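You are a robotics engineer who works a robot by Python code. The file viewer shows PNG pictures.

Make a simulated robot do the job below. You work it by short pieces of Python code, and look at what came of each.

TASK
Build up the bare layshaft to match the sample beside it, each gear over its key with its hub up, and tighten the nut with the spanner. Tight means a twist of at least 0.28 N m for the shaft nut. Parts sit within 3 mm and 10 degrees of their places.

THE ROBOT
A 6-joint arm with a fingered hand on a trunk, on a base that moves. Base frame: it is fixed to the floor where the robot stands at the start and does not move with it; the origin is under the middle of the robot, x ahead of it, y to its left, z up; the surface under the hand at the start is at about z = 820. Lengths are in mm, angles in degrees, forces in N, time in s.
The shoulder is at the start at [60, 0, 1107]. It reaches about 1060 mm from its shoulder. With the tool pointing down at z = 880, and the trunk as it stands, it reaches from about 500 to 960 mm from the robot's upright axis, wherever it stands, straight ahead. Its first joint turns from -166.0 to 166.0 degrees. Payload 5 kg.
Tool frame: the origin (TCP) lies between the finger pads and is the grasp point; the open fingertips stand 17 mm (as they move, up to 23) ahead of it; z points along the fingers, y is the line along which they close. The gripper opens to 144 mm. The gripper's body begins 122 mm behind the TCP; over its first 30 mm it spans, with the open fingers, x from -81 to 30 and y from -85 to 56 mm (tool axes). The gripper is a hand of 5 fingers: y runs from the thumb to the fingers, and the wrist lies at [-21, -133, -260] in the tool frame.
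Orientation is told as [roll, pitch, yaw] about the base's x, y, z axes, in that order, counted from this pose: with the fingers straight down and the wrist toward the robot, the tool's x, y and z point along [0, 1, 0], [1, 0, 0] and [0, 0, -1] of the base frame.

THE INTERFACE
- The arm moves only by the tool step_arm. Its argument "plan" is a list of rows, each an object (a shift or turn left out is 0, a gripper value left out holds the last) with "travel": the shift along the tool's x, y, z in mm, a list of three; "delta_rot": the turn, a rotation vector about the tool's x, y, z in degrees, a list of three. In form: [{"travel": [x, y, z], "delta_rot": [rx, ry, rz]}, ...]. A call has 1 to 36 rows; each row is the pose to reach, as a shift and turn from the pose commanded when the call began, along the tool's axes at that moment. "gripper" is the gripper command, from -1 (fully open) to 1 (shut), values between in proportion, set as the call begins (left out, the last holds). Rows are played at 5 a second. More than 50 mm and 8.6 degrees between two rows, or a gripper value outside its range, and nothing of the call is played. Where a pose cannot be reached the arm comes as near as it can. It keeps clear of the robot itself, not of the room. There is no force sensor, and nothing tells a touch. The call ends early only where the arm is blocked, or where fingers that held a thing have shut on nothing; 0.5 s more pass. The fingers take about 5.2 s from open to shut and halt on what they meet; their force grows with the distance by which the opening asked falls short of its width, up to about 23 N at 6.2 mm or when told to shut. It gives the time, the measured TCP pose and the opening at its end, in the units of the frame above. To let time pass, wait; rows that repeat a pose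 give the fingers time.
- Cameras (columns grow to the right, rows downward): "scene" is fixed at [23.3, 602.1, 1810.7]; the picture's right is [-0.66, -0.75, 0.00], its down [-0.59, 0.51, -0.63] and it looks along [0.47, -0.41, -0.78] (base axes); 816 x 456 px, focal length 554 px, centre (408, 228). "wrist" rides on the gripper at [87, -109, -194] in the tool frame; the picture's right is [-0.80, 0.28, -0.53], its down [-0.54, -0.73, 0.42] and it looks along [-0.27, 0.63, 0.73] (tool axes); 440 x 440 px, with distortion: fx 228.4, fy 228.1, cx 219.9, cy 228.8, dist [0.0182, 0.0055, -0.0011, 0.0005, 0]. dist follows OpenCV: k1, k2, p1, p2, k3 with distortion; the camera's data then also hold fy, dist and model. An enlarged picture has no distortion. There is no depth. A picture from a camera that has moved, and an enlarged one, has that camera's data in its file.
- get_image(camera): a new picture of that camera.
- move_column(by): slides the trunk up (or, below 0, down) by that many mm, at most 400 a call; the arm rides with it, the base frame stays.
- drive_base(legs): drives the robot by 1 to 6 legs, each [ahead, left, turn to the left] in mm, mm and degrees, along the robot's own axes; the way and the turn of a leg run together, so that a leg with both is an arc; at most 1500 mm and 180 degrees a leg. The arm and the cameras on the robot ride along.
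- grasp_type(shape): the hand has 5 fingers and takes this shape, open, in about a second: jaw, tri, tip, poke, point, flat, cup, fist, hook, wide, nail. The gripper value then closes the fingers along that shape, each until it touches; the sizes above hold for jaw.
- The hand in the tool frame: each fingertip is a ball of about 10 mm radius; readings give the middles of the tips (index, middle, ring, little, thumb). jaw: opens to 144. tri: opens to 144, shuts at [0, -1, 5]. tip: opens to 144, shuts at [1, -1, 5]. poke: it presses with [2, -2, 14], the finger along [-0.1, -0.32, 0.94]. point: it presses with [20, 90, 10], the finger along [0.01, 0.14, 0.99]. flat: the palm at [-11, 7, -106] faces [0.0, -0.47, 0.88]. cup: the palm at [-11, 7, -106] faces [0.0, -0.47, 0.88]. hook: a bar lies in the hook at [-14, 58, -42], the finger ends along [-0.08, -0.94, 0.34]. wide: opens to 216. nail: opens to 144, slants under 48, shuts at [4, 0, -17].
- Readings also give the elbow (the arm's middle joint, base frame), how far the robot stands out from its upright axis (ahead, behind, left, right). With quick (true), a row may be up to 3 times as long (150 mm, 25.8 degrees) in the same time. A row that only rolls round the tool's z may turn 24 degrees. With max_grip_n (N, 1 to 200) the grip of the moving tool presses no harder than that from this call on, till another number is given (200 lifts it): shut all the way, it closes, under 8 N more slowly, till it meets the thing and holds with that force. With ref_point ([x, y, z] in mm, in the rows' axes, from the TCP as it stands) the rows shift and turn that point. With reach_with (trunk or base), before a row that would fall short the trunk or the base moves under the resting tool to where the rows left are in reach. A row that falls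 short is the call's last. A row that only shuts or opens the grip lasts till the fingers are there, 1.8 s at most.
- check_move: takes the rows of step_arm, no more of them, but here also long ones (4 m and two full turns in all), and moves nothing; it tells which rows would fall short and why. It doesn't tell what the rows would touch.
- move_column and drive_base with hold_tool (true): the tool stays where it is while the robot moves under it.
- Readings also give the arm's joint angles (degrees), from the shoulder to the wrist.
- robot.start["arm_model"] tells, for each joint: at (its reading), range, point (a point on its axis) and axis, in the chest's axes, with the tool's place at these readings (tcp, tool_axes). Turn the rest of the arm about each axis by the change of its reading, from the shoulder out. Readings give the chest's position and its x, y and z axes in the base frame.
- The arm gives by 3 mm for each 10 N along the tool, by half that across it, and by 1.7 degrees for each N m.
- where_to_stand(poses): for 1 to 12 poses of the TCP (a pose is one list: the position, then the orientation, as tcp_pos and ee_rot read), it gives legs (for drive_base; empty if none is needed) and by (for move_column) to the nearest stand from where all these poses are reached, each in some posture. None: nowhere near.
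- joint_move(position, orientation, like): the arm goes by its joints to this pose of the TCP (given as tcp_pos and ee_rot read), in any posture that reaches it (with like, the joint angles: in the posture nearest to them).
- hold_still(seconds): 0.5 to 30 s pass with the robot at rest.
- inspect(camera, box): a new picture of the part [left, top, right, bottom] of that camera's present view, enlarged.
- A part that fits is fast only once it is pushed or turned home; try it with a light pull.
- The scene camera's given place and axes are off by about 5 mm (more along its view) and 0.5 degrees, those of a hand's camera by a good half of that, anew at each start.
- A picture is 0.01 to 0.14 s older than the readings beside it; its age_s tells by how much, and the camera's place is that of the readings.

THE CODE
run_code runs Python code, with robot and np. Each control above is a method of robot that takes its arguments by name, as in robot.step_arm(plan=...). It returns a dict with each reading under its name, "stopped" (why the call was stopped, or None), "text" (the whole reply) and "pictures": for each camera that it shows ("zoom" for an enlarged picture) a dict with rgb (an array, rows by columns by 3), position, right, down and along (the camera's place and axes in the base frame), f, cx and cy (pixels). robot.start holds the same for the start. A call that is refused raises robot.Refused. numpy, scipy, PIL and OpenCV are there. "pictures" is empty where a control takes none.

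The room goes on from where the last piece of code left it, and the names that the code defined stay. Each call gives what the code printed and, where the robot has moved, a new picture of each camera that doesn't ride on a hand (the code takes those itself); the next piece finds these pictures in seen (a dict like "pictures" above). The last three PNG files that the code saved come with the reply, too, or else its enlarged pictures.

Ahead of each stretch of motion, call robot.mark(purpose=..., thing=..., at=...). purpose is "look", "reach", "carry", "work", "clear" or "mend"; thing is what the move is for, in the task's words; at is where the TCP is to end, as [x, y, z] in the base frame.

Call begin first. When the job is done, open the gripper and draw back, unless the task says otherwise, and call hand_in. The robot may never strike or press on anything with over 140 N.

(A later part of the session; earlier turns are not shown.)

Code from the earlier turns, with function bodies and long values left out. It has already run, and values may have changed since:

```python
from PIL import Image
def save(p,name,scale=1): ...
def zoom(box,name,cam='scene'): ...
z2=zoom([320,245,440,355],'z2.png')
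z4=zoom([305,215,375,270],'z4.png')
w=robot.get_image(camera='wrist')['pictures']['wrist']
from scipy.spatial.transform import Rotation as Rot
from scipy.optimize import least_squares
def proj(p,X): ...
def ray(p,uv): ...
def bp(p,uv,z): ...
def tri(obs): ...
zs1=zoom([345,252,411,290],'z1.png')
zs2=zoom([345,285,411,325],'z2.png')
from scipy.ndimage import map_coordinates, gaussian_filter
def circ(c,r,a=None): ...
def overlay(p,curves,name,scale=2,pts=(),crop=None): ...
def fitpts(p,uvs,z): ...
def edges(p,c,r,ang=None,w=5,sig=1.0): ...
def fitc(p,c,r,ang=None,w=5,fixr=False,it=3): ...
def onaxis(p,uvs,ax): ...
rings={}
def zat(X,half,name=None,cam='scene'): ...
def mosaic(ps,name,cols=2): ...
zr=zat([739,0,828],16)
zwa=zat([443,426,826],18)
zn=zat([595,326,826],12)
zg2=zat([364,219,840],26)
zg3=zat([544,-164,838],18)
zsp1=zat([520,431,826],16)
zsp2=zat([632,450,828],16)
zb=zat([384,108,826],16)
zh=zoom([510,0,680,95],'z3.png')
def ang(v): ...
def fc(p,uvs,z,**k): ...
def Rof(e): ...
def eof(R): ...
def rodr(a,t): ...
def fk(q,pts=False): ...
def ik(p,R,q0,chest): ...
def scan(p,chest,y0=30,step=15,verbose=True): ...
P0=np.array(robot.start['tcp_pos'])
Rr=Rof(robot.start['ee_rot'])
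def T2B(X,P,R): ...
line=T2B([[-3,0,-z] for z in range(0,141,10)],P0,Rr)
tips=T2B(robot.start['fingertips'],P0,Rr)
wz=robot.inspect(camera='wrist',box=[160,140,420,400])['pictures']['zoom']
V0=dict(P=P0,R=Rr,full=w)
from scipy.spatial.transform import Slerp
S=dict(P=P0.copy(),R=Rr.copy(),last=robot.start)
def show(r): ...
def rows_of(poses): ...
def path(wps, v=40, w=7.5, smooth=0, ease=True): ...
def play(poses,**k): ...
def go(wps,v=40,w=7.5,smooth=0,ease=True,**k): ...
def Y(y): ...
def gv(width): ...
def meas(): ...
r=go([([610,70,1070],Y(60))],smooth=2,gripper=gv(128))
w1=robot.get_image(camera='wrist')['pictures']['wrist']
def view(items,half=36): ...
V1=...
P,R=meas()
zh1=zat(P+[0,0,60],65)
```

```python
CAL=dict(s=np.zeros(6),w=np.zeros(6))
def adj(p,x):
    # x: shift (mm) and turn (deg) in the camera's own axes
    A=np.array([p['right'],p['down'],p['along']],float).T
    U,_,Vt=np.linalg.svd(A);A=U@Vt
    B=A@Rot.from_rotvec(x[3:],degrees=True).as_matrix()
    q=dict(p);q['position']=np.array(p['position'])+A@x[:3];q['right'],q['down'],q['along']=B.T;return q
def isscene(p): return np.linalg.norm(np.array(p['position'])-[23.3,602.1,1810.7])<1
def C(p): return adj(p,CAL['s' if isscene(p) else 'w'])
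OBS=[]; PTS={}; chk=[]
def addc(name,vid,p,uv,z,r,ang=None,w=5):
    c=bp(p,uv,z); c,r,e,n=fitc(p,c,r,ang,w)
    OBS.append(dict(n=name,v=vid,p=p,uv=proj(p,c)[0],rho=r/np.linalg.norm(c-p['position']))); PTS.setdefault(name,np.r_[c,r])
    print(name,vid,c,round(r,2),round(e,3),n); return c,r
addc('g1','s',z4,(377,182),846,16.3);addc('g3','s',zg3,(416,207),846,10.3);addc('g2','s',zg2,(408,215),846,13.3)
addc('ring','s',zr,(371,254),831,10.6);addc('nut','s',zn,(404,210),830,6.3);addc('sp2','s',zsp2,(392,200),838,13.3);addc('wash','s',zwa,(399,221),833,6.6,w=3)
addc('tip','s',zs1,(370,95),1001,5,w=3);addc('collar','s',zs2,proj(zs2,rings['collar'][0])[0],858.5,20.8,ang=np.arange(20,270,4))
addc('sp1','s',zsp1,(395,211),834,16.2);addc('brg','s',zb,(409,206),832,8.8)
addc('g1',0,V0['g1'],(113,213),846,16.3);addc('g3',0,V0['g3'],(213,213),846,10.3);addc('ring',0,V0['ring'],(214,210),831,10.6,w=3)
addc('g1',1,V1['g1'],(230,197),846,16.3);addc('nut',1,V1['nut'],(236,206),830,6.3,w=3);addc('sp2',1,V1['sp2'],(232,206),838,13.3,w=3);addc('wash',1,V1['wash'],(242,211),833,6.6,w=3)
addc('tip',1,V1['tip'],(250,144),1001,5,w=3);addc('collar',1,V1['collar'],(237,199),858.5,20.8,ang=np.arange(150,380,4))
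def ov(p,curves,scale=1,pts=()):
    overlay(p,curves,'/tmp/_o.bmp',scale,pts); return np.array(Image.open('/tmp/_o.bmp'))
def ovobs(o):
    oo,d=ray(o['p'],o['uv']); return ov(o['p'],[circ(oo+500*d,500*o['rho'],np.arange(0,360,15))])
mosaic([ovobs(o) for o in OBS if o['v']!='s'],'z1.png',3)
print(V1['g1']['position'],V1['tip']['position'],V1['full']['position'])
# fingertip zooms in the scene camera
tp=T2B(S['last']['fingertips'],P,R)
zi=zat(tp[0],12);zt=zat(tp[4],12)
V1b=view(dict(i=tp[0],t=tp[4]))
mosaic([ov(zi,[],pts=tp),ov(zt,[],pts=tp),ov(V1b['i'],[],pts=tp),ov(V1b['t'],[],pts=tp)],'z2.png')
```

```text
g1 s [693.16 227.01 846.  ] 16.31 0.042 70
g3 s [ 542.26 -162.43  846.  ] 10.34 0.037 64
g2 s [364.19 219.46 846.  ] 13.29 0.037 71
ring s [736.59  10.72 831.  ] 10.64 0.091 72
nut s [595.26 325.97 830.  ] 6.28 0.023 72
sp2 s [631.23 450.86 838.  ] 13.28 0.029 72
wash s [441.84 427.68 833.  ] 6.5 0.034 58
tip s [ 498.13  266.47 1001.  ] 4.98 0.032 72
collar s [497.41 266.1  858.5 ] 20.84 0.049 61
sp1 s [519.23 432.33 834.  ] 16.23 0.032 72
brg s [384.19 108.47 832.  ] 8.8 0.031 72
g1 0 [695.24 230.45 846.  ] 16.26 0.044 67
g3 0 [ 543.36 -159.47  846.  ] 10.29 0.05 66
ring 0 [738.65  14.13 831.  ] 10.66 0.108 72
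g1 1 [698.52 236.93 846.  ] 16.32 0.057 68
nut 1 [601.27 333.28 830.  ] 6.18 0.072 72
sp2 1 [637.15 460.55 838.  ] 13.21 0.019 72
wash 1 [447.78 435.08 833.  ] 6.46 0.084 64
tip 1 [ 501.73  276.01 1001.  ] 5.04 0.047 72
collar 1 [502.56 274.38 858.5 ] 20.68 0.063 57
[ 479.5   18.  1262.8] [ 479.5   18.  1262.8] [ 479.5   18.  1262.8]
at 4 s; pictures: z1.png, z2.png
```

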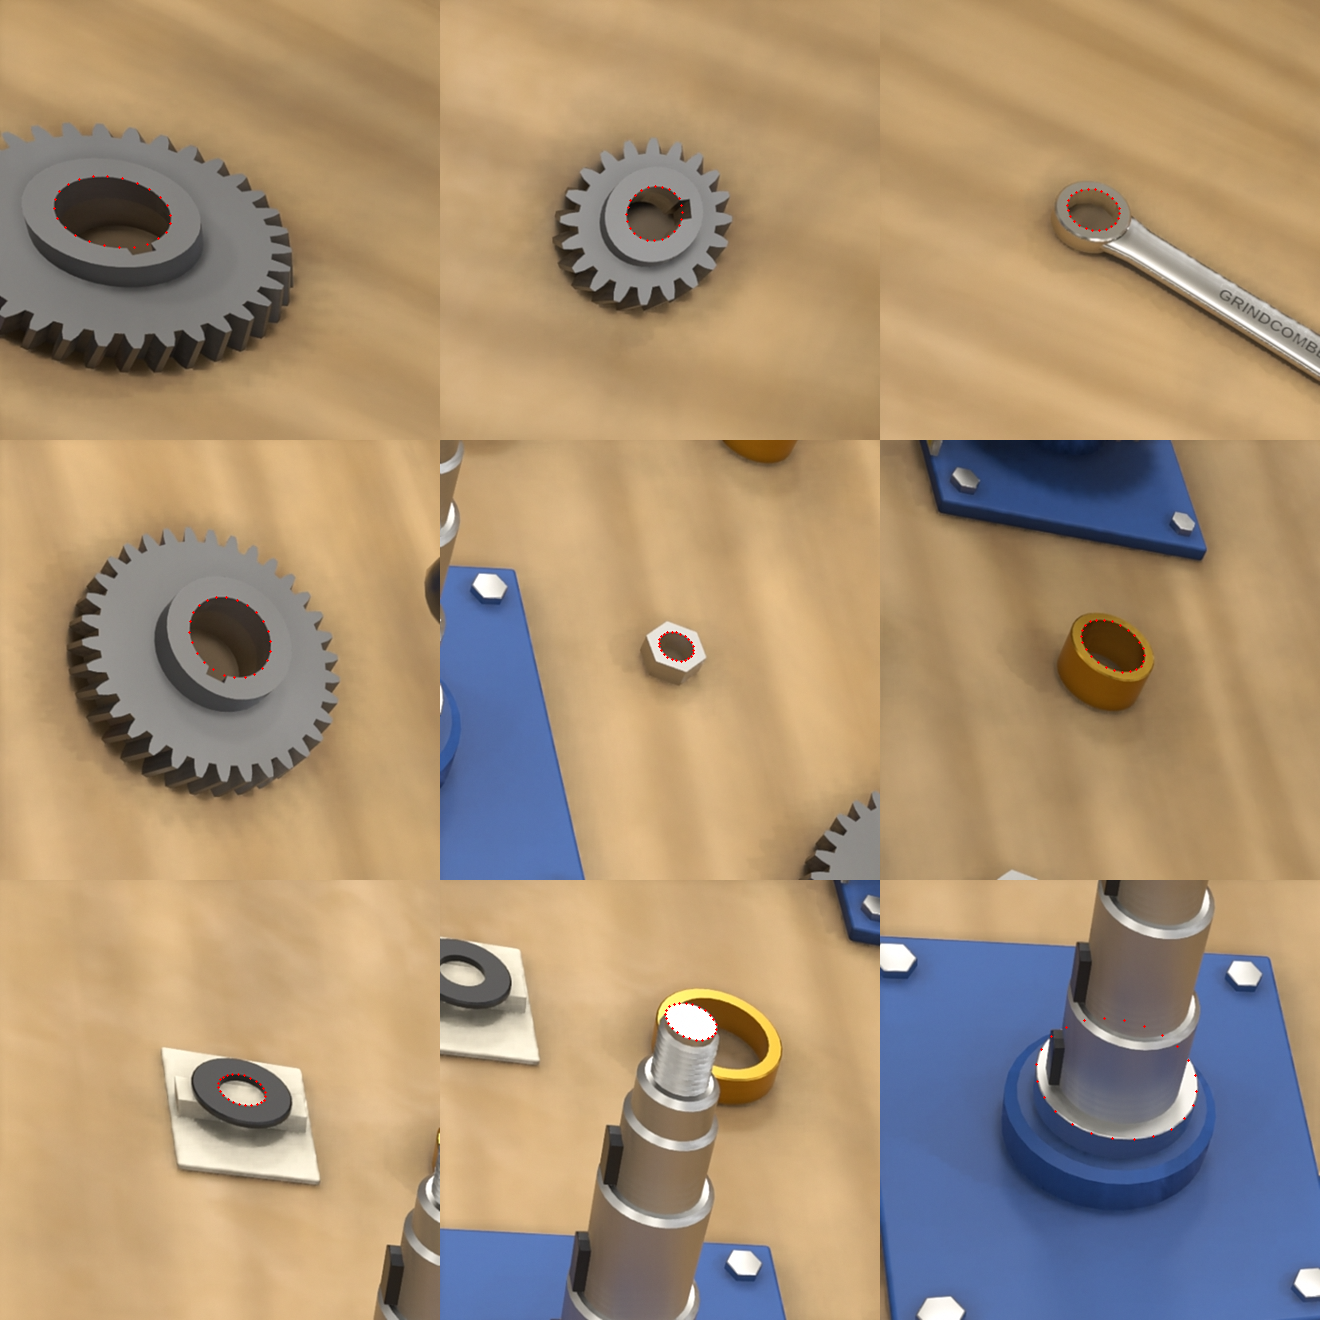

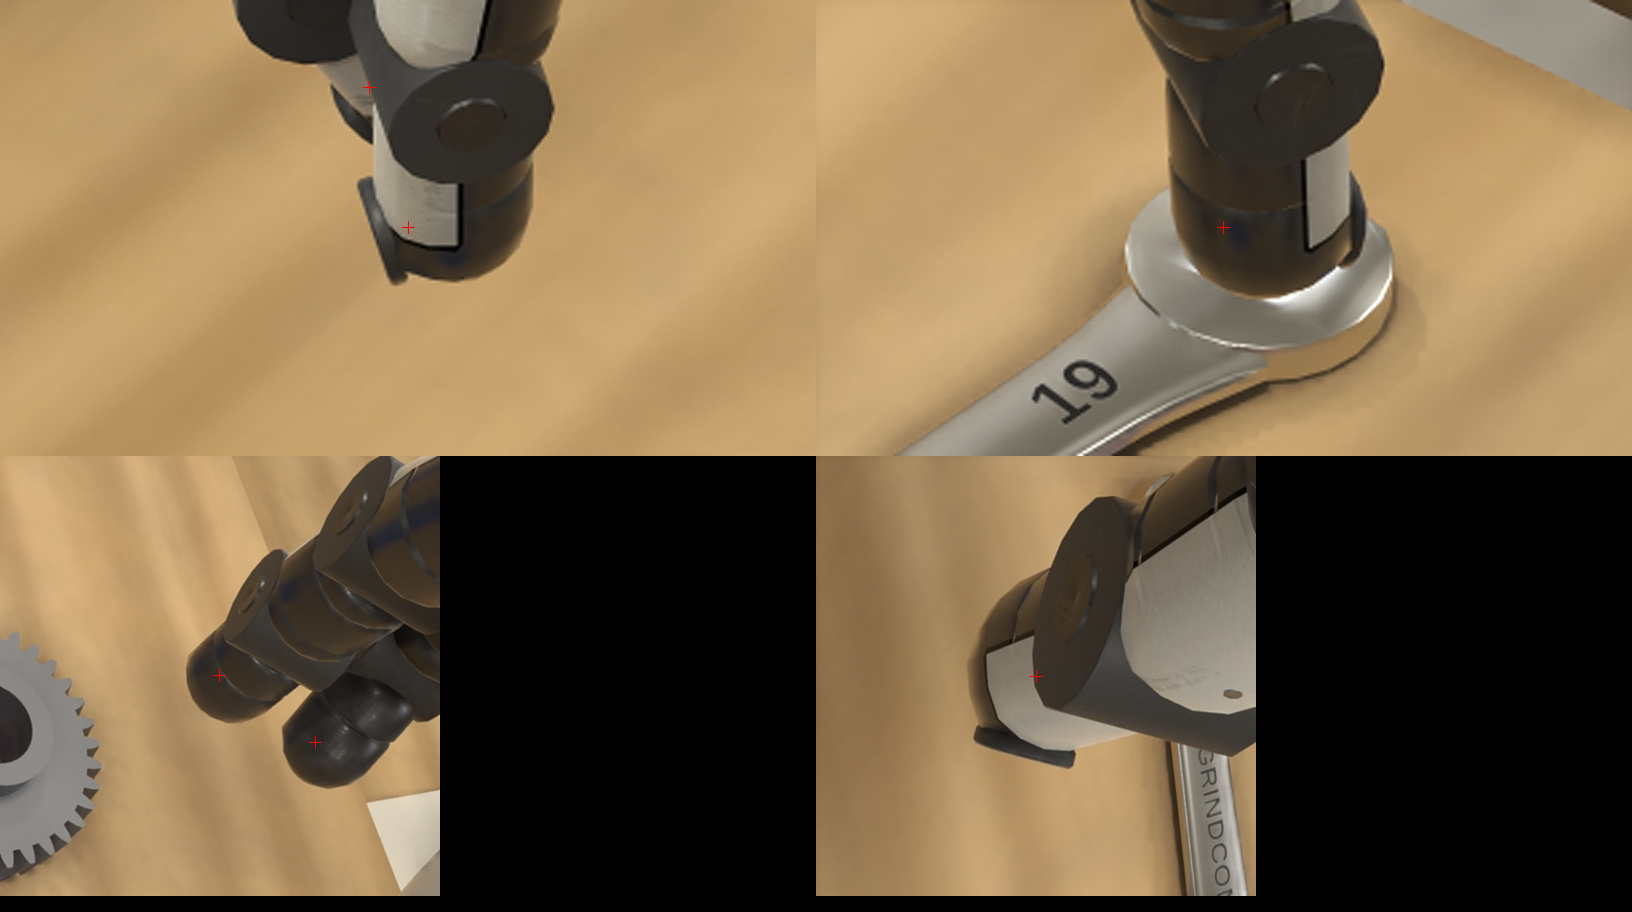

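```python
KOBS=[] # known points (fingertips)
def addk(vid,p,X,uv,sig=0.8): KOBS.append(dict(v=vid,p=p,X=np.array(X),uv=uv,sig=sig))
addk('s',zi,tp[0],(453,201));addk('s',zt,tp[4],(444,208));addk('k',V1b['i'],tp[0],(232,221));addk('k',V1b['i'],tp[1],(328,286));addk('k',V1b['t'],tp[4],(229,219),1.2)
addk('s',zh,tips[0],(107.5,197));addk('s',zh,tips[4],(464.5,376))
def extra(D): return [(D['tip'][0]-D['collar'][0])/0.1,(D['tip'][1]-D['collar'][1])/0.1,(D['g1'][2]-D['g3'][2])/0.5,(D['g1'][2]-D['g2'][2])/0.5,(D['g1'][2]-D['sp1'][2]-12)/0.5,(D['g1'][2]-D['brg'][2]-14)/0.5,(D['g1'][3]-16.3)/0.1]
def bundle(verbose=True):
    names=list(PTS); vids=sorted({o['v'] for o in OBS if o['v']!='s'})
    def unpack(x):
        D={n:x[12+4*i:16+4*i] for i,n in enumerate(names)}; b=12+4*len(names)
        return D,{v:x[b+6*i:b+6*i+6] for i,v in enumerate(vids)}
    for o in OBS+KOBS:
        if 'A' not in o:
            p=o['p'];A=np.array([p['right'],p['down'],p['along']],float).T;U,_,Vt=np.linalg.svd(A);o['A']=U@Vt
            d=np.array([(o['uv'][0]-p['cx'])/p['f'],(o['uv'][1]-p['cy'])/p['f'],1]);o['d']=d/np.linalg.norm(d)
    def f(x,pr=False):
        D,E=unpack(x); res=list(x[:6]/[4,4,7,.4,.4,.4])+list(x[6:12]/[2.5,2.5,4,.25,.25,.25])
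        for v in vids: res+=list(E[v]/[.3,.3,.3,.07,.07,.07])
        ee={v:x[6:12]+E[v] for v in vids};ee['s']=x[:6];ee['k']=x[6:12]
        RR={v:Rot.from_rotvec(e[3:],degrees=True).as_matrix() for v,e in ee.items()}
        for o in OBS+KOBS:
            X=o['X'] if 'X' in o else D[o['n']][:3]
            c=RR[o['v']].T@(o['A'].T@(X-o['p']['position'])-ee[o['v']][:3]); e=np.cross(c,o['d']); L=np.linalg.norm(c)
            res+=list(e/o.get('sig',0.15))
            if 'rho' in o: res.append((o['rho']*L-D[o['n']][3])/0.06)
            if pr and np.linalg.norm(e)>0.3: print('  res',o.get('n','tip*'),o['v'],round(np.linalg.norm(e),2))
        return np.array(res+extra(D))
    x0=np.r_[CAL['s'],CAL['w'],np.concatenate([PTS[n] for n in names]),np.zeros(6*len(vids))]
    s=least_squares(f,x0,loss='soft_l1',f_scale=2); f(s.x,verbose)
    sd=np.sqrt(np.diag(np.linalg.pinv(s.jac.T@s.jac)))
    CAL['s']=s.x[:6];CAL['w']=s.x[6:12];D,E=unpack(s.x);SD,_=unpack(sd);PTS.update(D)
    print('cost',round(s.cost,1),CAL,sd[:12])
    if verbose:
        for n in names: print(n,D[n],SD[n][:3])
        print(E)
bundle()
```

```text
res tip* s 1.12
  res tip* k 0.41
  res tip* k 2.29
  res tip* s 1.98
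  res tip* s 0.78
cost 17.3 {'s': array([-4.28,  1.92, -9.68, -0.14, -0.07,  0.2 ]), 'w': array([-1.81, -0.25, -2.97, -0.03, -0.23,  0.16])} [2.19 1.95 2.21 0.1  0.11 0.09 0.56 0.94 0.87 0.15 0.08 0.1 ]
g1 [692.87 236.12 846.56  16.33] [1.08 0.77 1.62]
g3 [ 540.14 -154.42  845.71   10.34] [0.78 0.81 1.6 ]
g2 [362.37 229.17 846.56  13.35] [0.81 0.81 1.7 ]
ring [735.6   19.18 831.37  10.68] [1.08 0.74 1.78]
nut [596.52 334.88 827.85   6.28] [1.04 0.89 1.64]
sp2 [632.01 460.85 837.93  13.3 ] [1.33 1.17 1.76]
wash [441.98 437.72 831.57   6.53] [1.14 1.08 1.65]
tip [ 497.11  275.32 1002.32    5.02] [0.82 0.73 1.02]
collar [497.13 275.25 857.68  20.88] [0.83 0.74 1.4 ]
sp1 [518.96 442.58 834.56  16.31] [1.19 1.07 1.7 ]
brg [382.06 117.95 832.56   8.84] [0.68 0.8  1.7 ]
{0: array([-0.15, -0.02,  0.11, -0.02, -0.02,  0.01]), 1: array([-0.06,  0.09, -0.17,  0.  , -0.04,  0.01])}
at 4 s; pictures: none, as the robot has not moved
```

```python
r=go([([693,236,930],Y(100)),([693,236,880],Y(100))],v=[40,25],smooth=2)
V2=view({k:PTS[k][:3] for k in ['g1','tip','collar','nut','sp2','wash','sp1']})
def autoc(name,vid,p,ang=None,w=6):
    X=PTS[name]; uv=proj(C(p),X[:3])[0]
    rr=X[3]/np.linalg.norm(X[:3]-C(p)['position'])*np.linalg.norm(bp(p,uv,X[2])-p['position'])
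    return addc(name,vid,p,uv,X[2],rr,ang,w)
mosaic([V2['full']]+[ov(C(V2[k]),[circ(PTS[k][:3],PTS[k][3],np.arange(0,360,15))]) for k in ['g1','tip','collar','nut','sp2','wash','sp1'] if k in V2],'z1.png',3)
P,R=meas();tp=T2B(S['last']['fingertips'],P,R)
zz=zat(P,36);overlay(C(zz),[],'z2.png',pts=tp)
```

```text
t 6.7 tcp [692.6, 236.0, 880.4] rot [-0.1, -0.1, 100.1] w 128.3 stop None | cmd [693. 236. 880.] [  0.   0. 100.]
  tips [[12.4, 73.4, 5.4], [-12.4, 74.1, 5.8], [-34.5, -9.5, -78.8], [-51.7, -11.7, -86.9], [-0.5, -75.4, 3.1]] q [-9.0, 51.6, 0.0, 65.8, 16.9, 81.7, -131.6] chest [1.8, 0.6, 1107.6]
tip out of view
at 7 s; pictures: scene, z1.png, z2.png
```

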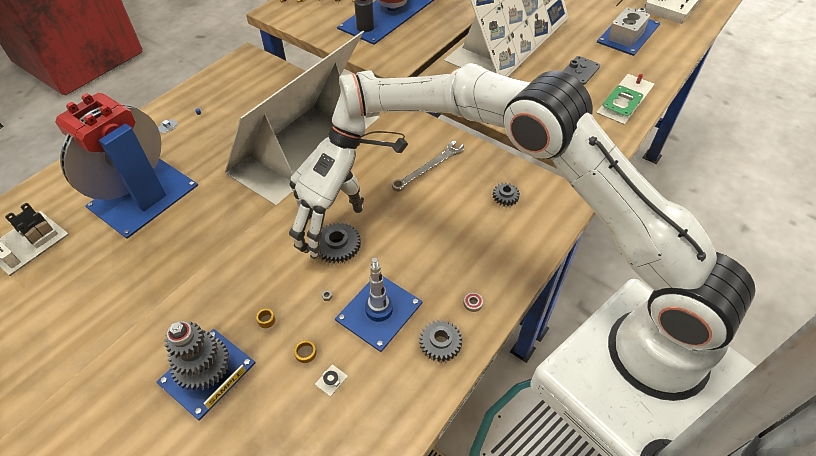

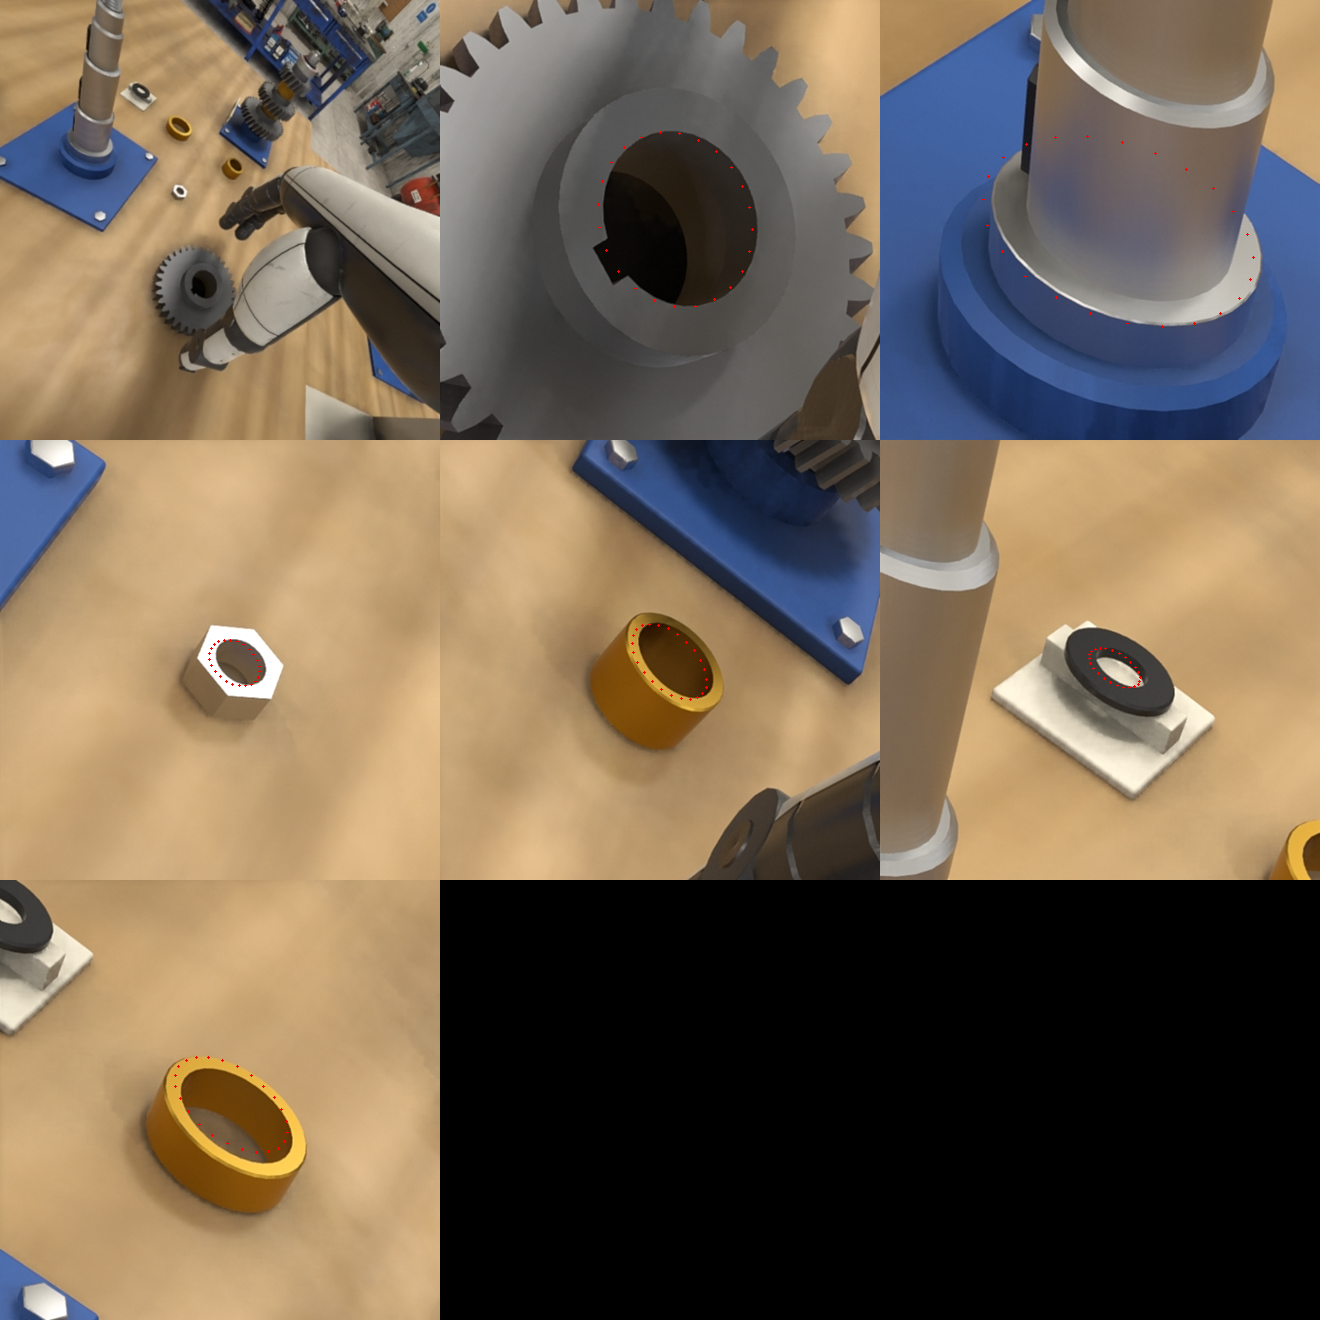

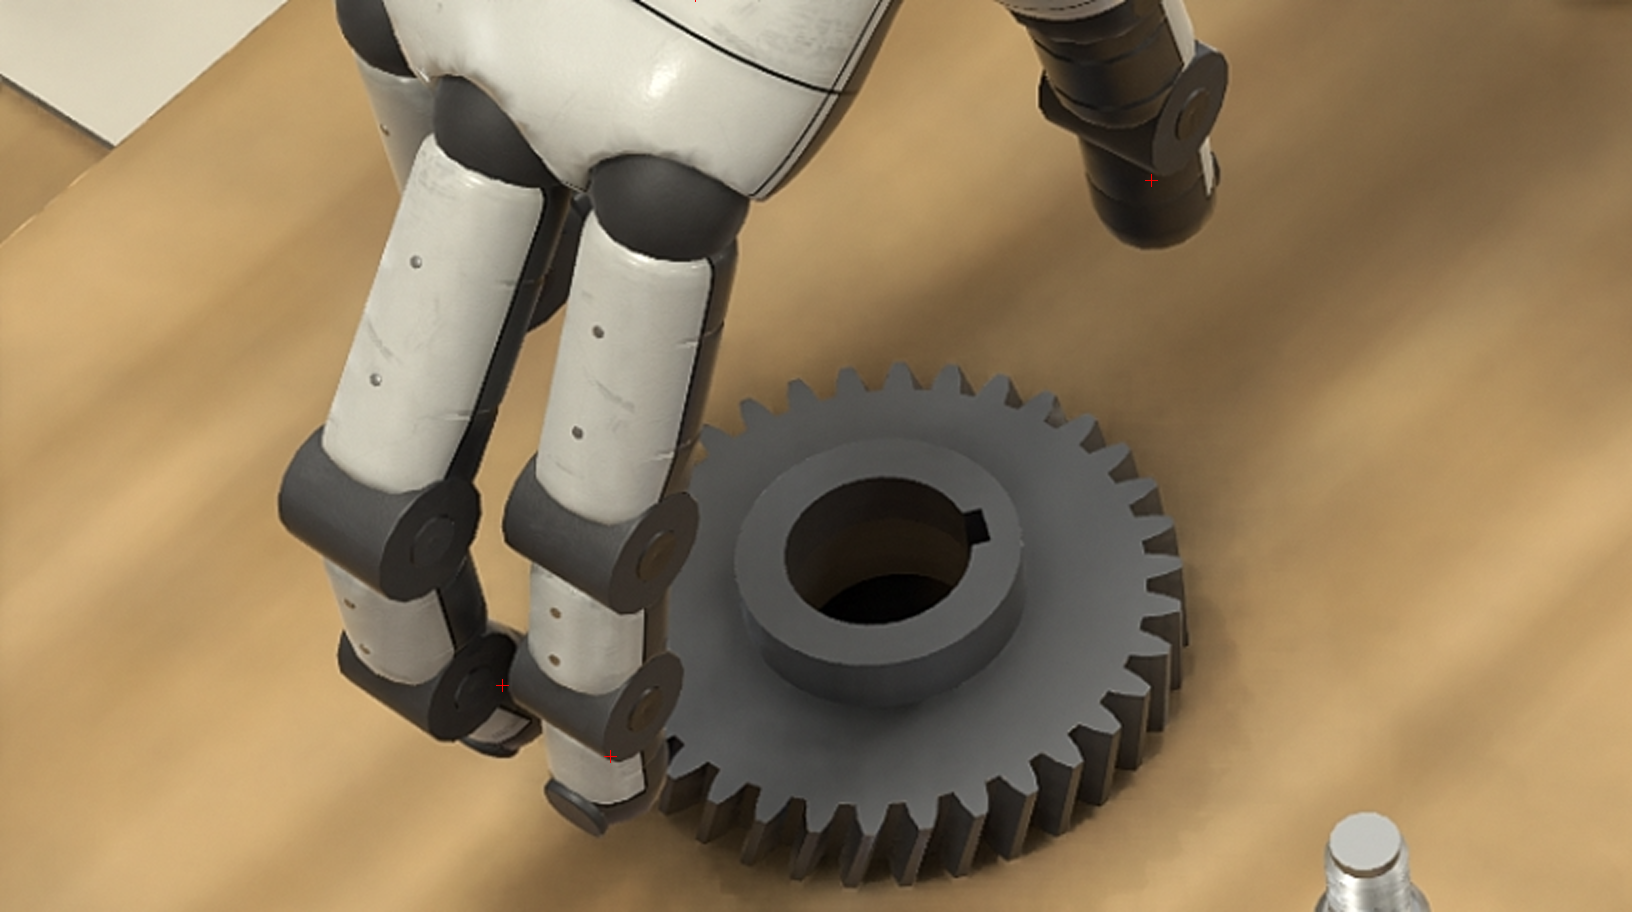

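```python
autoc('g1',2,V2['g1']);autoc('collar',2,V2['collar'],ang=np.arange(200,410,4))
addc('nut',2,V2['nut'],(240,222),828,6.3,w=3);addc('sp2',2,V2['sp2'],(235,222),838,13.3,w=3);addc('wash',2,V2['wash'],(240,228),832,6.5,w=3);addc('sp1',2,V2['sp1'],(236,234),832,16.3,w=3)
addk('s',zz,tp[4],(576,92))
def extra(D): return [(D['tip'][0]-D['collar'][0])/0.1,(D['tip'][1]-D['collar'][1])/0.1,(D['g1'][2]-D['g3'][2])/2,(D['g1'][2]-D['g2'][2])/1,(D['nut'][2]+2-D['brg'][2])/0.5,(D['g1'][3]-16.3)/0.1]
bundle()
def zon(p,uvs,axy):
    c,r=onaxis(C(p),uvs,np.array(axy[:2])); return np.round(c,1),round(r,2)
def zr_(p,uv,axy,r,far=False):
    o,d=ray(C(p),uv); a=d[:2]@d[:2]; b=2*d[:2]@(o[:2]-axy[:2]); c=((o[:2]-axy[:2])**2).sum()-r*r
    t=(-b+(1 if far else -1)*np.sqrt(max(b*b-4*a*c,0)))/2/a; X=o+t*d; return round(X[2],1),round(ang(X[:2]-axy[:2]),1)
print('table at sp1',zr_(zsp1,(422,147),PTS['sp1'],16.3,True),'sp2',zr_(zsp2,(435,188),PTS['sp2'],13.3,True),'nut',zr_(zn,(412,208),PTS['nut'],6.28,True),'g1',zr_(V2['g1'],(243,230),PTS['g1'],16.3,True),zr_(zz,(445,287),PTS['g1'],16.3,True),'g2',zr_(zg2,(405,216),PTS['g2'],13.3,True),'brg',zr_(zb,(400,197),PTS['brg'],8.8,True))
print('g1 face',zon(z4,[(187,230),(392,59),(576,190),(366,368),(245,330),(520,96)],PTS['g1']),zr_(z4,(382,283),PTS['g1'],25))
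print('key1 top',zr_(zs2,(496,169),PTS['collar'],18.5),zr_(zs2,(483,195),PTS['collar'],18.7),zr_(zs2,(485,253),PTS['collar'],18.7),zr_(zs2,(505,231),PTS['collar'],18.7))
```

```text
g1 2 [696.25 239.86 846.56] 16.36 0.047 67
collar 2 [501.2  278.5  857.68] 20.78 0.04 52
nut 2 [600.3  338.73 828.  ] 6.23 0.049 72
sp2 2 [635.89 466.25 838.  ] 13.35 0.076 72
wash 2 [446.44 440.96 832.  ] 6.58 0.063 63
sp1 2 [524.25 446.17 832.  ] 16.29 0.059 72
  res tip* s 0.56
  res tip* s 1.07
  res tip* k 2.18
  res tip* s 1.54
  res tip* s 0.96
cost 16.7 {'s': array([-4.7 ,  1.59, -8.54, -0.13, -0.07,  0.33]), 'w': array([-1.37, -0.14, -3.24,  0.03, -0.28,  0.22])} [1.81 1.67 1.41 0.08 0.09 0.07 0.46 0.73 0.62 0.1  0.07 0.09]
g1 [692.94 236.28 847.93  16.31] [0.59 0.45 0.9 ]
g3 [ 540.63 -154.29  845.07   10.35] [0.72 0.58 1.06]
g2 [362.96 230.07 847.93  13.32] [0.6  0.71 1.35]
ring [735.7   19.46 832.14  10.67] [0.72 0.47 1.01]
nut [596.92 335.14 829.34   6.25] [0.58 0.52 0.92]
sp2 [632.42 460.83 839.84  13.27] [0.73 0.67 0.97]
wash [442.66 438.07 833.34   6.55] [0.67 0.66 0.98]
tip [ 497.56  275.7  1003.21    5.02] [0.5  0.46 0.76]
collar [497.59 275.67 858.92  20.85] [0.5  0.46 0.86]
sp1 [520.95 442.32 833.58  16.3 ] [0.68 0.64 0.98]
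brg [383.36 117.82 831.34   8.84] [0.47 0.66 1.05]
{0: array([-0.05,  0.01,  0.08, -0.04, -0.  ,  0.  ]), 1: array([-0.  ,  0.06, -0.11,  0.02,  0.03,  0.06]), 2: array([-0.09, -0.05, -0.03,  0.01, -0.08, -0.04])}
table at sp1 (np.float64(820.0), np.float64(319.0)) sp2 (np.float64(820.0), np.float64(318.6)) nut (np.float64(820.0), np.float64(323.8)) g1 (np.float64(820.9), np.float64(52.0)) (np.float64(820.3), np.float64(325.4)) g2 (np.float64(822.4), np.float64(313.9)) brg (np.float64(819.5), np.float64(316.2))
g1 face (array([692.9, 236.2, 836.1]), np.float64(52.13)) (np.float64(836.5), np.float64(143.4))
key1 top (np.float64(882.2), np.float64(196.7)) (np.float64(879.0), np.float64(184.5)) (np.float64(860.2), np.float64(183.0)) (np.float64(860.1), np.float64(200.2))
at 7 s; pictures: none, as the robot has not moved
```

```python
def grip(g,n=1,**k): return play([(S['P'],S['R'])]*n,gripper=g,**k)
r=go([([693.1,236.1,836.5],Y(100))],v=20)
r=grip(1)
def look(X=None,half=36,wh=60,name='z1.png'):
    P,R=meas(); X=P if X is None else np.array(X)
    a=zat(X,half); V=view(dict(z=list(X)+[wh])); 
    if name: mosaic([a,V['z']],name)
    return C(a),C(V['z'])
a,b=look()
```

```text
t 7.9 tcp [692.6, 236.2, 837.2] rot [-0.1, -0.1, 100.0] w 128.3 stop None | cmd [693.1 236.1 836.5] [  0.   0. 100.]
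  tips [[12.4, 73.4, 5.4], [-12.4, 74.1, 5.8], [-34.5, -9.5, -78.8], [-51.7, -11.7, -86.9], [-0.5, -75.4, 3.1]] q [-9.0, 55.0, 0.0, 66.1, 19.2, 78.1, -132.9] chest [1.8, 0.6, 1107.6]
t 10.0 tcp [693.5, 235.8, 838.5] rot [-0.2, 0.0, 100.0] w 95.1 stop None | cmd [693.1 236.1 836.5] [  0.   0. 100.]
  tips [[13.2, 57.5, 5.3], [-12.2, 56.2, 5.1], [-34.3, -8.4, -86.1], [-51.8, -9.5, -94.2], [0.9, -59.4, 5.4]] q [-9.1, 55.0, 0.0, 66.1, 19.2, 78.0, -132.9] chest [1.9, 0.8, 1107.6]
at 10 s; pictures: scene, z1.png
```

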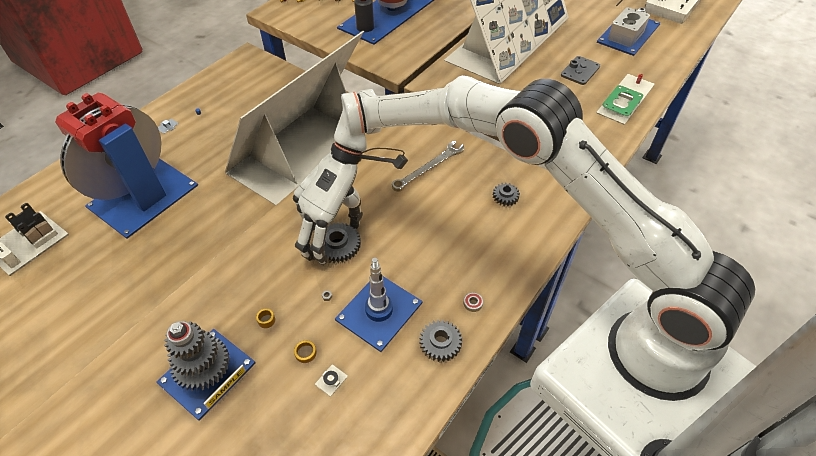

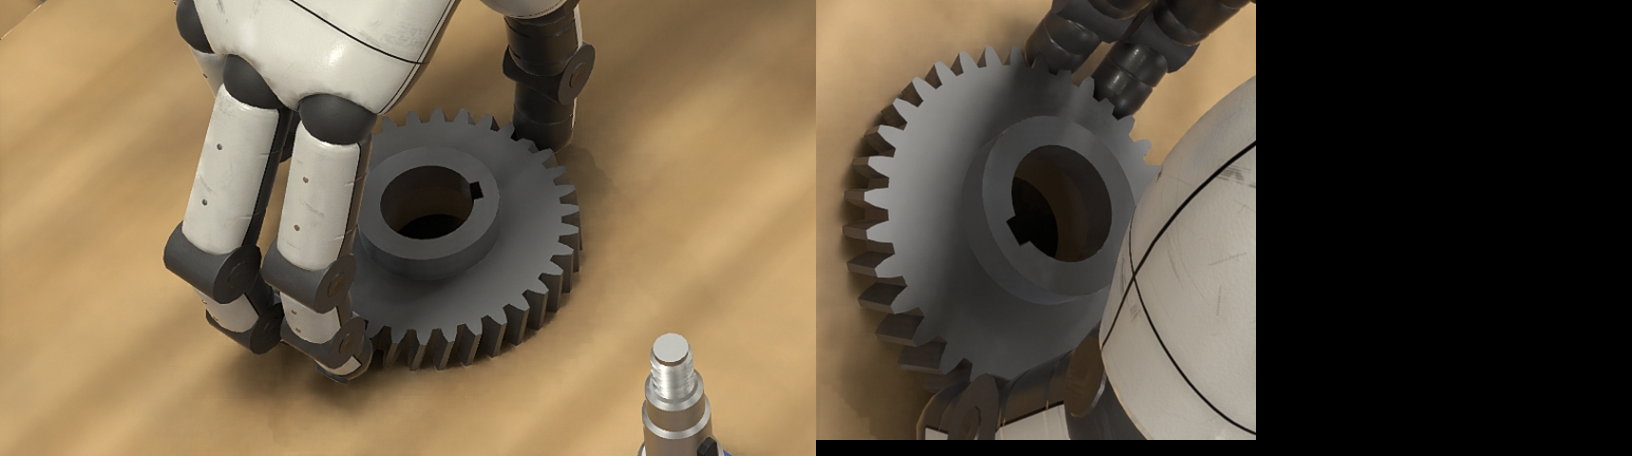

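```python
SH=PTS['tip'][:2].copy()
robot.mark(purpose='carry',thing='large gear',at=[float(SH[0]),float(SH[1]),892])
r=go([([693.1,236.1,866],Y(100))],v=12)
a,b=look()
P,R=meas()
def circ3(c,r,rv,a=None):
    return (circ([0,0,0],r,a))@Rot.from_rotvec(rv,degrees=True).as_matrix().T+c
def edges3(p,c,r,rv,angs,w=5,sig=1.0,thr=4):
    key='_g%s'%sig
    if key not in p: p[key]=gaussian_filter(np.asarray(p['rgb']).astype(float),(sig,sig,0))
    img=p[key]; angs=np.array(angs,float)
    U=proj(p,circ3(c,r,rv,angs)); T=proj(p,circ3(c,r,rv,angs+0.5))-U; T/=np.linalg.norm(T,axis=1)[:,None]; N=np.c_[T[:,1],-T[:,0]]
    s=np.arange(-w,w+.01,.25); out=[]
    for u,n in zip(U,N):
        q=u+s[:,None]*n-0.5
        if q.min()<1 or q[:,0].max()>img.shape[1]-2 or q[:,1].max()>img.shape[0]-2: continue
        v=np.stack([map_coordinates(img[...,k],[q[:,1],q[:,0]],order=1) for k in range(3)],1)
        g=np.linalg.norm(v[4:]-v[:-4],axis=1); k=g.argmax()
        if 0<k<len(g)-1 and g[k]>thr: out.append(u+s[k+2]*n)
    return np.array(out)
def fit3(views,c,rv=(0,0),w=6,tilt=True):
    # views: list of (picture, radius, dz, angles)
    x=np.r_[c,rv].astype(float)
    for it in range(4):
        Rm=Rot.from_rotvec([x[3],x[4],0],degrees=True).as_matrix(); data=[]
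        for p,r,dz,an in views:
            E=edges3(p,x[:3]+dz*Rm[:,2],r,[x[3],x[4],0],np.arange(0,360,4) if an is None else an,w if it<2 else 3)
            if len(E): data.append((np.array(p['position']),np.array([ray(p,u)[1] for u in E]),r,dz))
        def f(x):
            n=Rot.from_rotvec([x[3],x[4],0],degrees=True).as_matrix()[:,2]; res=[x[3:]*(0.005 if tilt else 10)]
            for o,D,r,dz in data:
                cc=x[:3]+dz*n; X=o+D*((cc-o)@n/(D@n))[:,None]; res.append(np.linalg.norm(X-cc,axis=1)-r)
            return np.concatenate(res)
        s=least_squares(f,x,loss='cauchy',f_scale=0.3 if it<2 else 0.1); x=s.x
    print('fit',x[:3],'tilt',x[3:],'res',round(np.median(np.abs(s.fun)),3),[len(d[1]) for d in data]); return x
x=fit3([(a,16.31,0,None),(b,16.31,0,None)],P+[0,0,9.4],w=10)
print('in tool',R.T@(x[:3]-P))
def ovx(p,x,rs,scale=1): 
    n=Rot.from_rotvec([x[3],x[4],0],degrees=True).as_matrix()[:,2]
    return ov(p,[circ3(x[:3]+dz*n,r,[x[3],x[4],0],np.arange(0,360,10)) for r,dz in rs],scale)
mosaic([ovx(p,x,[(16.3,0),(25,0),(52.1,-11.8)],2) for p in (a,b)],'z1.png',1)
```

```text
t 11.3 tcp [695.7, 234.5, 865.5] rot [-0.2, 0.0, 100.1] w 95.8 stop None | cmd [693.1 236.1 866. ] [  0.   0. 100.]
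  tips [[11.9, 56.0, 5.8], [-12.2, 56.2, 5.1], [-35.8, -7.6, -93.1], [-52.5, -8.0, -100.6], [0.9, -59.4, 5.4]] q [-8.9, 52.7, 0.0, 65.8, 17.6, 80.5, -132.1] chest [2.3, 0.7, 1107.5]
fit [693.6  234.38 876.7 ] tilt [-0.79  0.02] res 0.123 [86, 81]
in tool [  2.05   0.25 -11.21]
at 11 s; pictures: scene, z1.png
```

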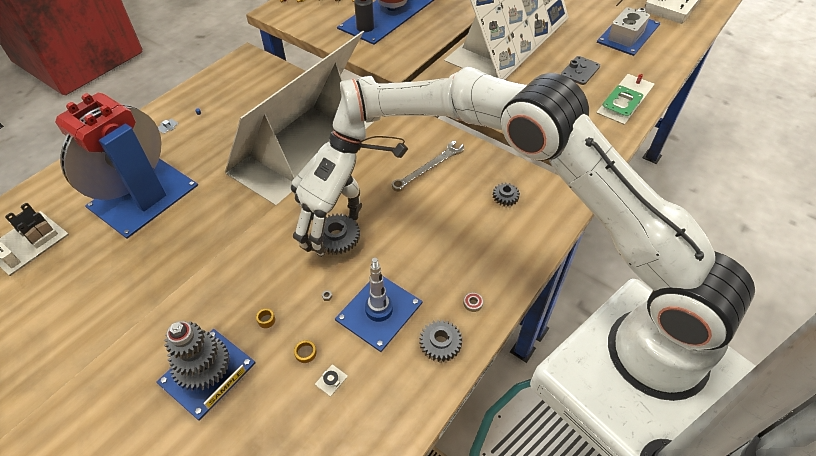

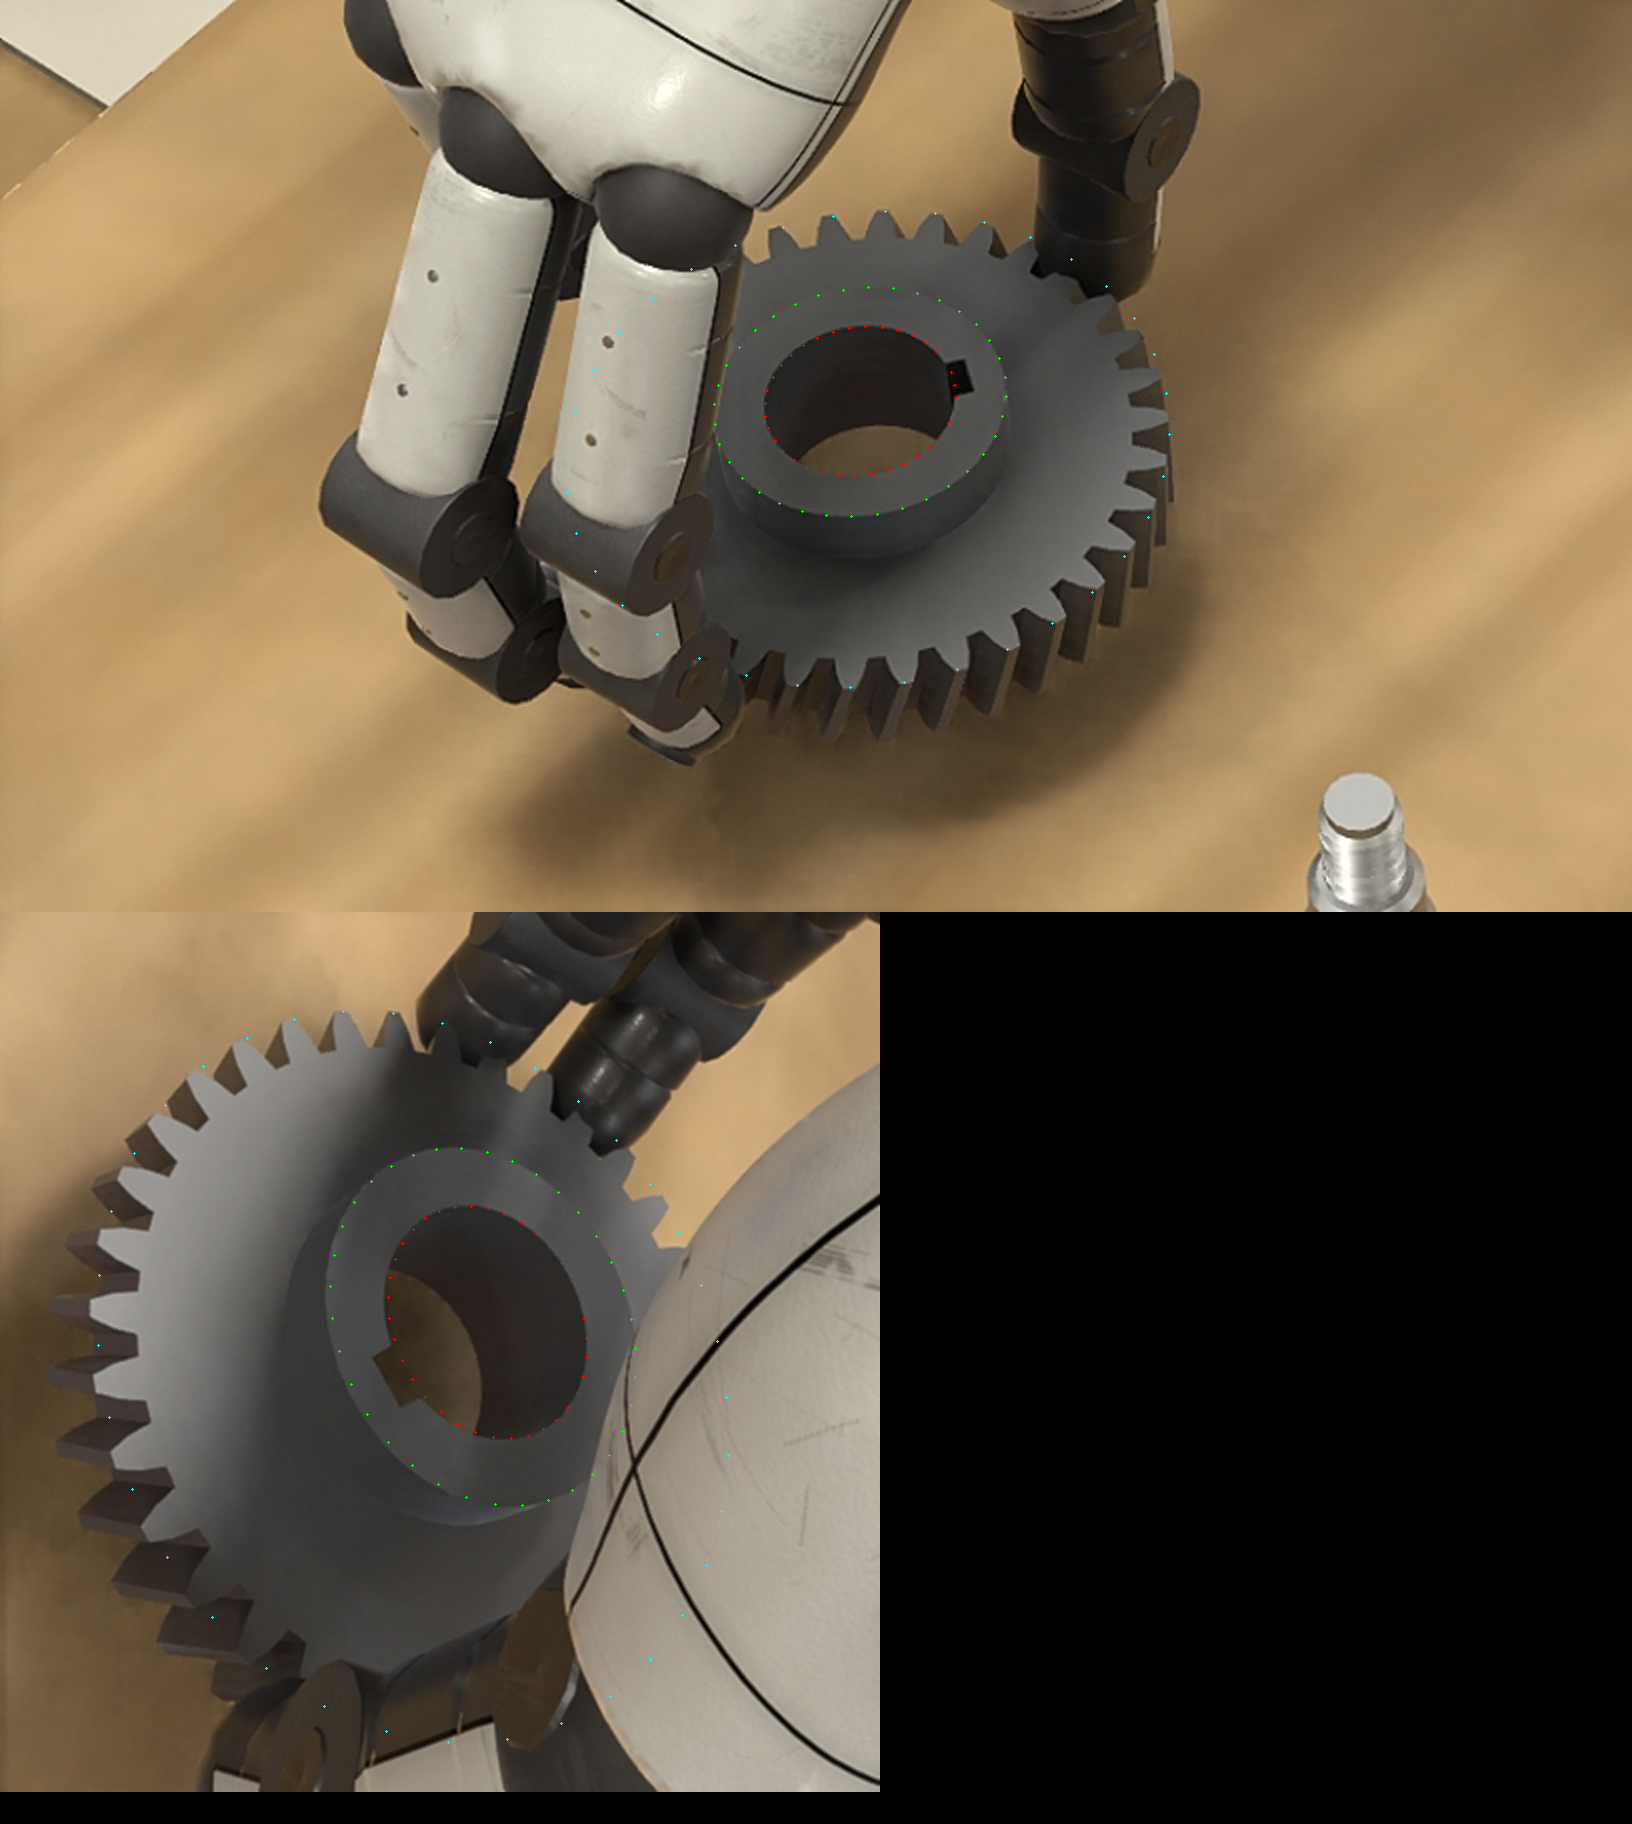

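```python
def kang(p,uvs,c): return ang(np.mean([bp(p,u,c[2]) for u in uvs],0)-c[:3])
print(kang(a,[(482,179.5),(487,195.5)],x),kang(b,[(186,222.5),(201,247.5)],x))
pc=[bp(C(z2),u,826.5) for u in [(221,306),(412,439),(585,233)]];print('plate',ang(pc[1]-pc[0]),ang(pc[2]-pc[1])-90)
off=R.T@(x[:3]-P); Rp=Y(45.8)
tgt=np.r_[SH,1000]-Rp@off; print(tgt)
r=go([([660,243,1040],Y(80)),(np.r_[tgt[:2],1045],Rp),(tgt,Rp)],v=[35,35,16],smooth=2)
P,R=meas(); a,b=look(P+R@off,24,45)
x=fit3([(a,16.31,0,None),(b,16.31,0,None)],P+R@off,w=12)
t=fit3([(a,5.02,0,None),(b,5.02,0,None)],PTS['tip'][:3],w=5,tilt=False)
print('in tool',R.T@(x[:3]-P))
mosaic([ovx(p,x,[(16.3,0),(25,0),(52.1,-11.8)],2) for p in (a,b)],'z1.png',1)
```

```text
245.8459467355441 244.80588067104262
plate 192.0537917393054 192.04877248713257
[498.85 274.09 988.79]
t 14.9 tcp [498.9, 275.8, 987.3] rot [0.0, 0.2, 46.1] w 95.8 stop None | cmd [498.9 274.1 988.8] [ 0.   0.  45.8]
  tips [[11.9, 56.0, 5.8], [-12.2, 56.2, 5.1], [-35.8, -7.6, -93.1], [-52.5, -8.0, -100.6], [0.9, -59.6, 5.9]] q [-24.4, 0.6, 0.0, 125.7, 28.6, 26.2, -57.4] chest [1.1, 0.2, 1106.9]
fit [498.03 276.03 998.13] tilt [-0.88 -1.45] res 0.092 [84, 82]
fit [ 496.54  276.2  1004.75] tilt [0. 0.] res 0.106 [83, 77]
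in tool [  0.79  -0.48 -10.83]
at 15 s; pictures: scene, z1.png
```

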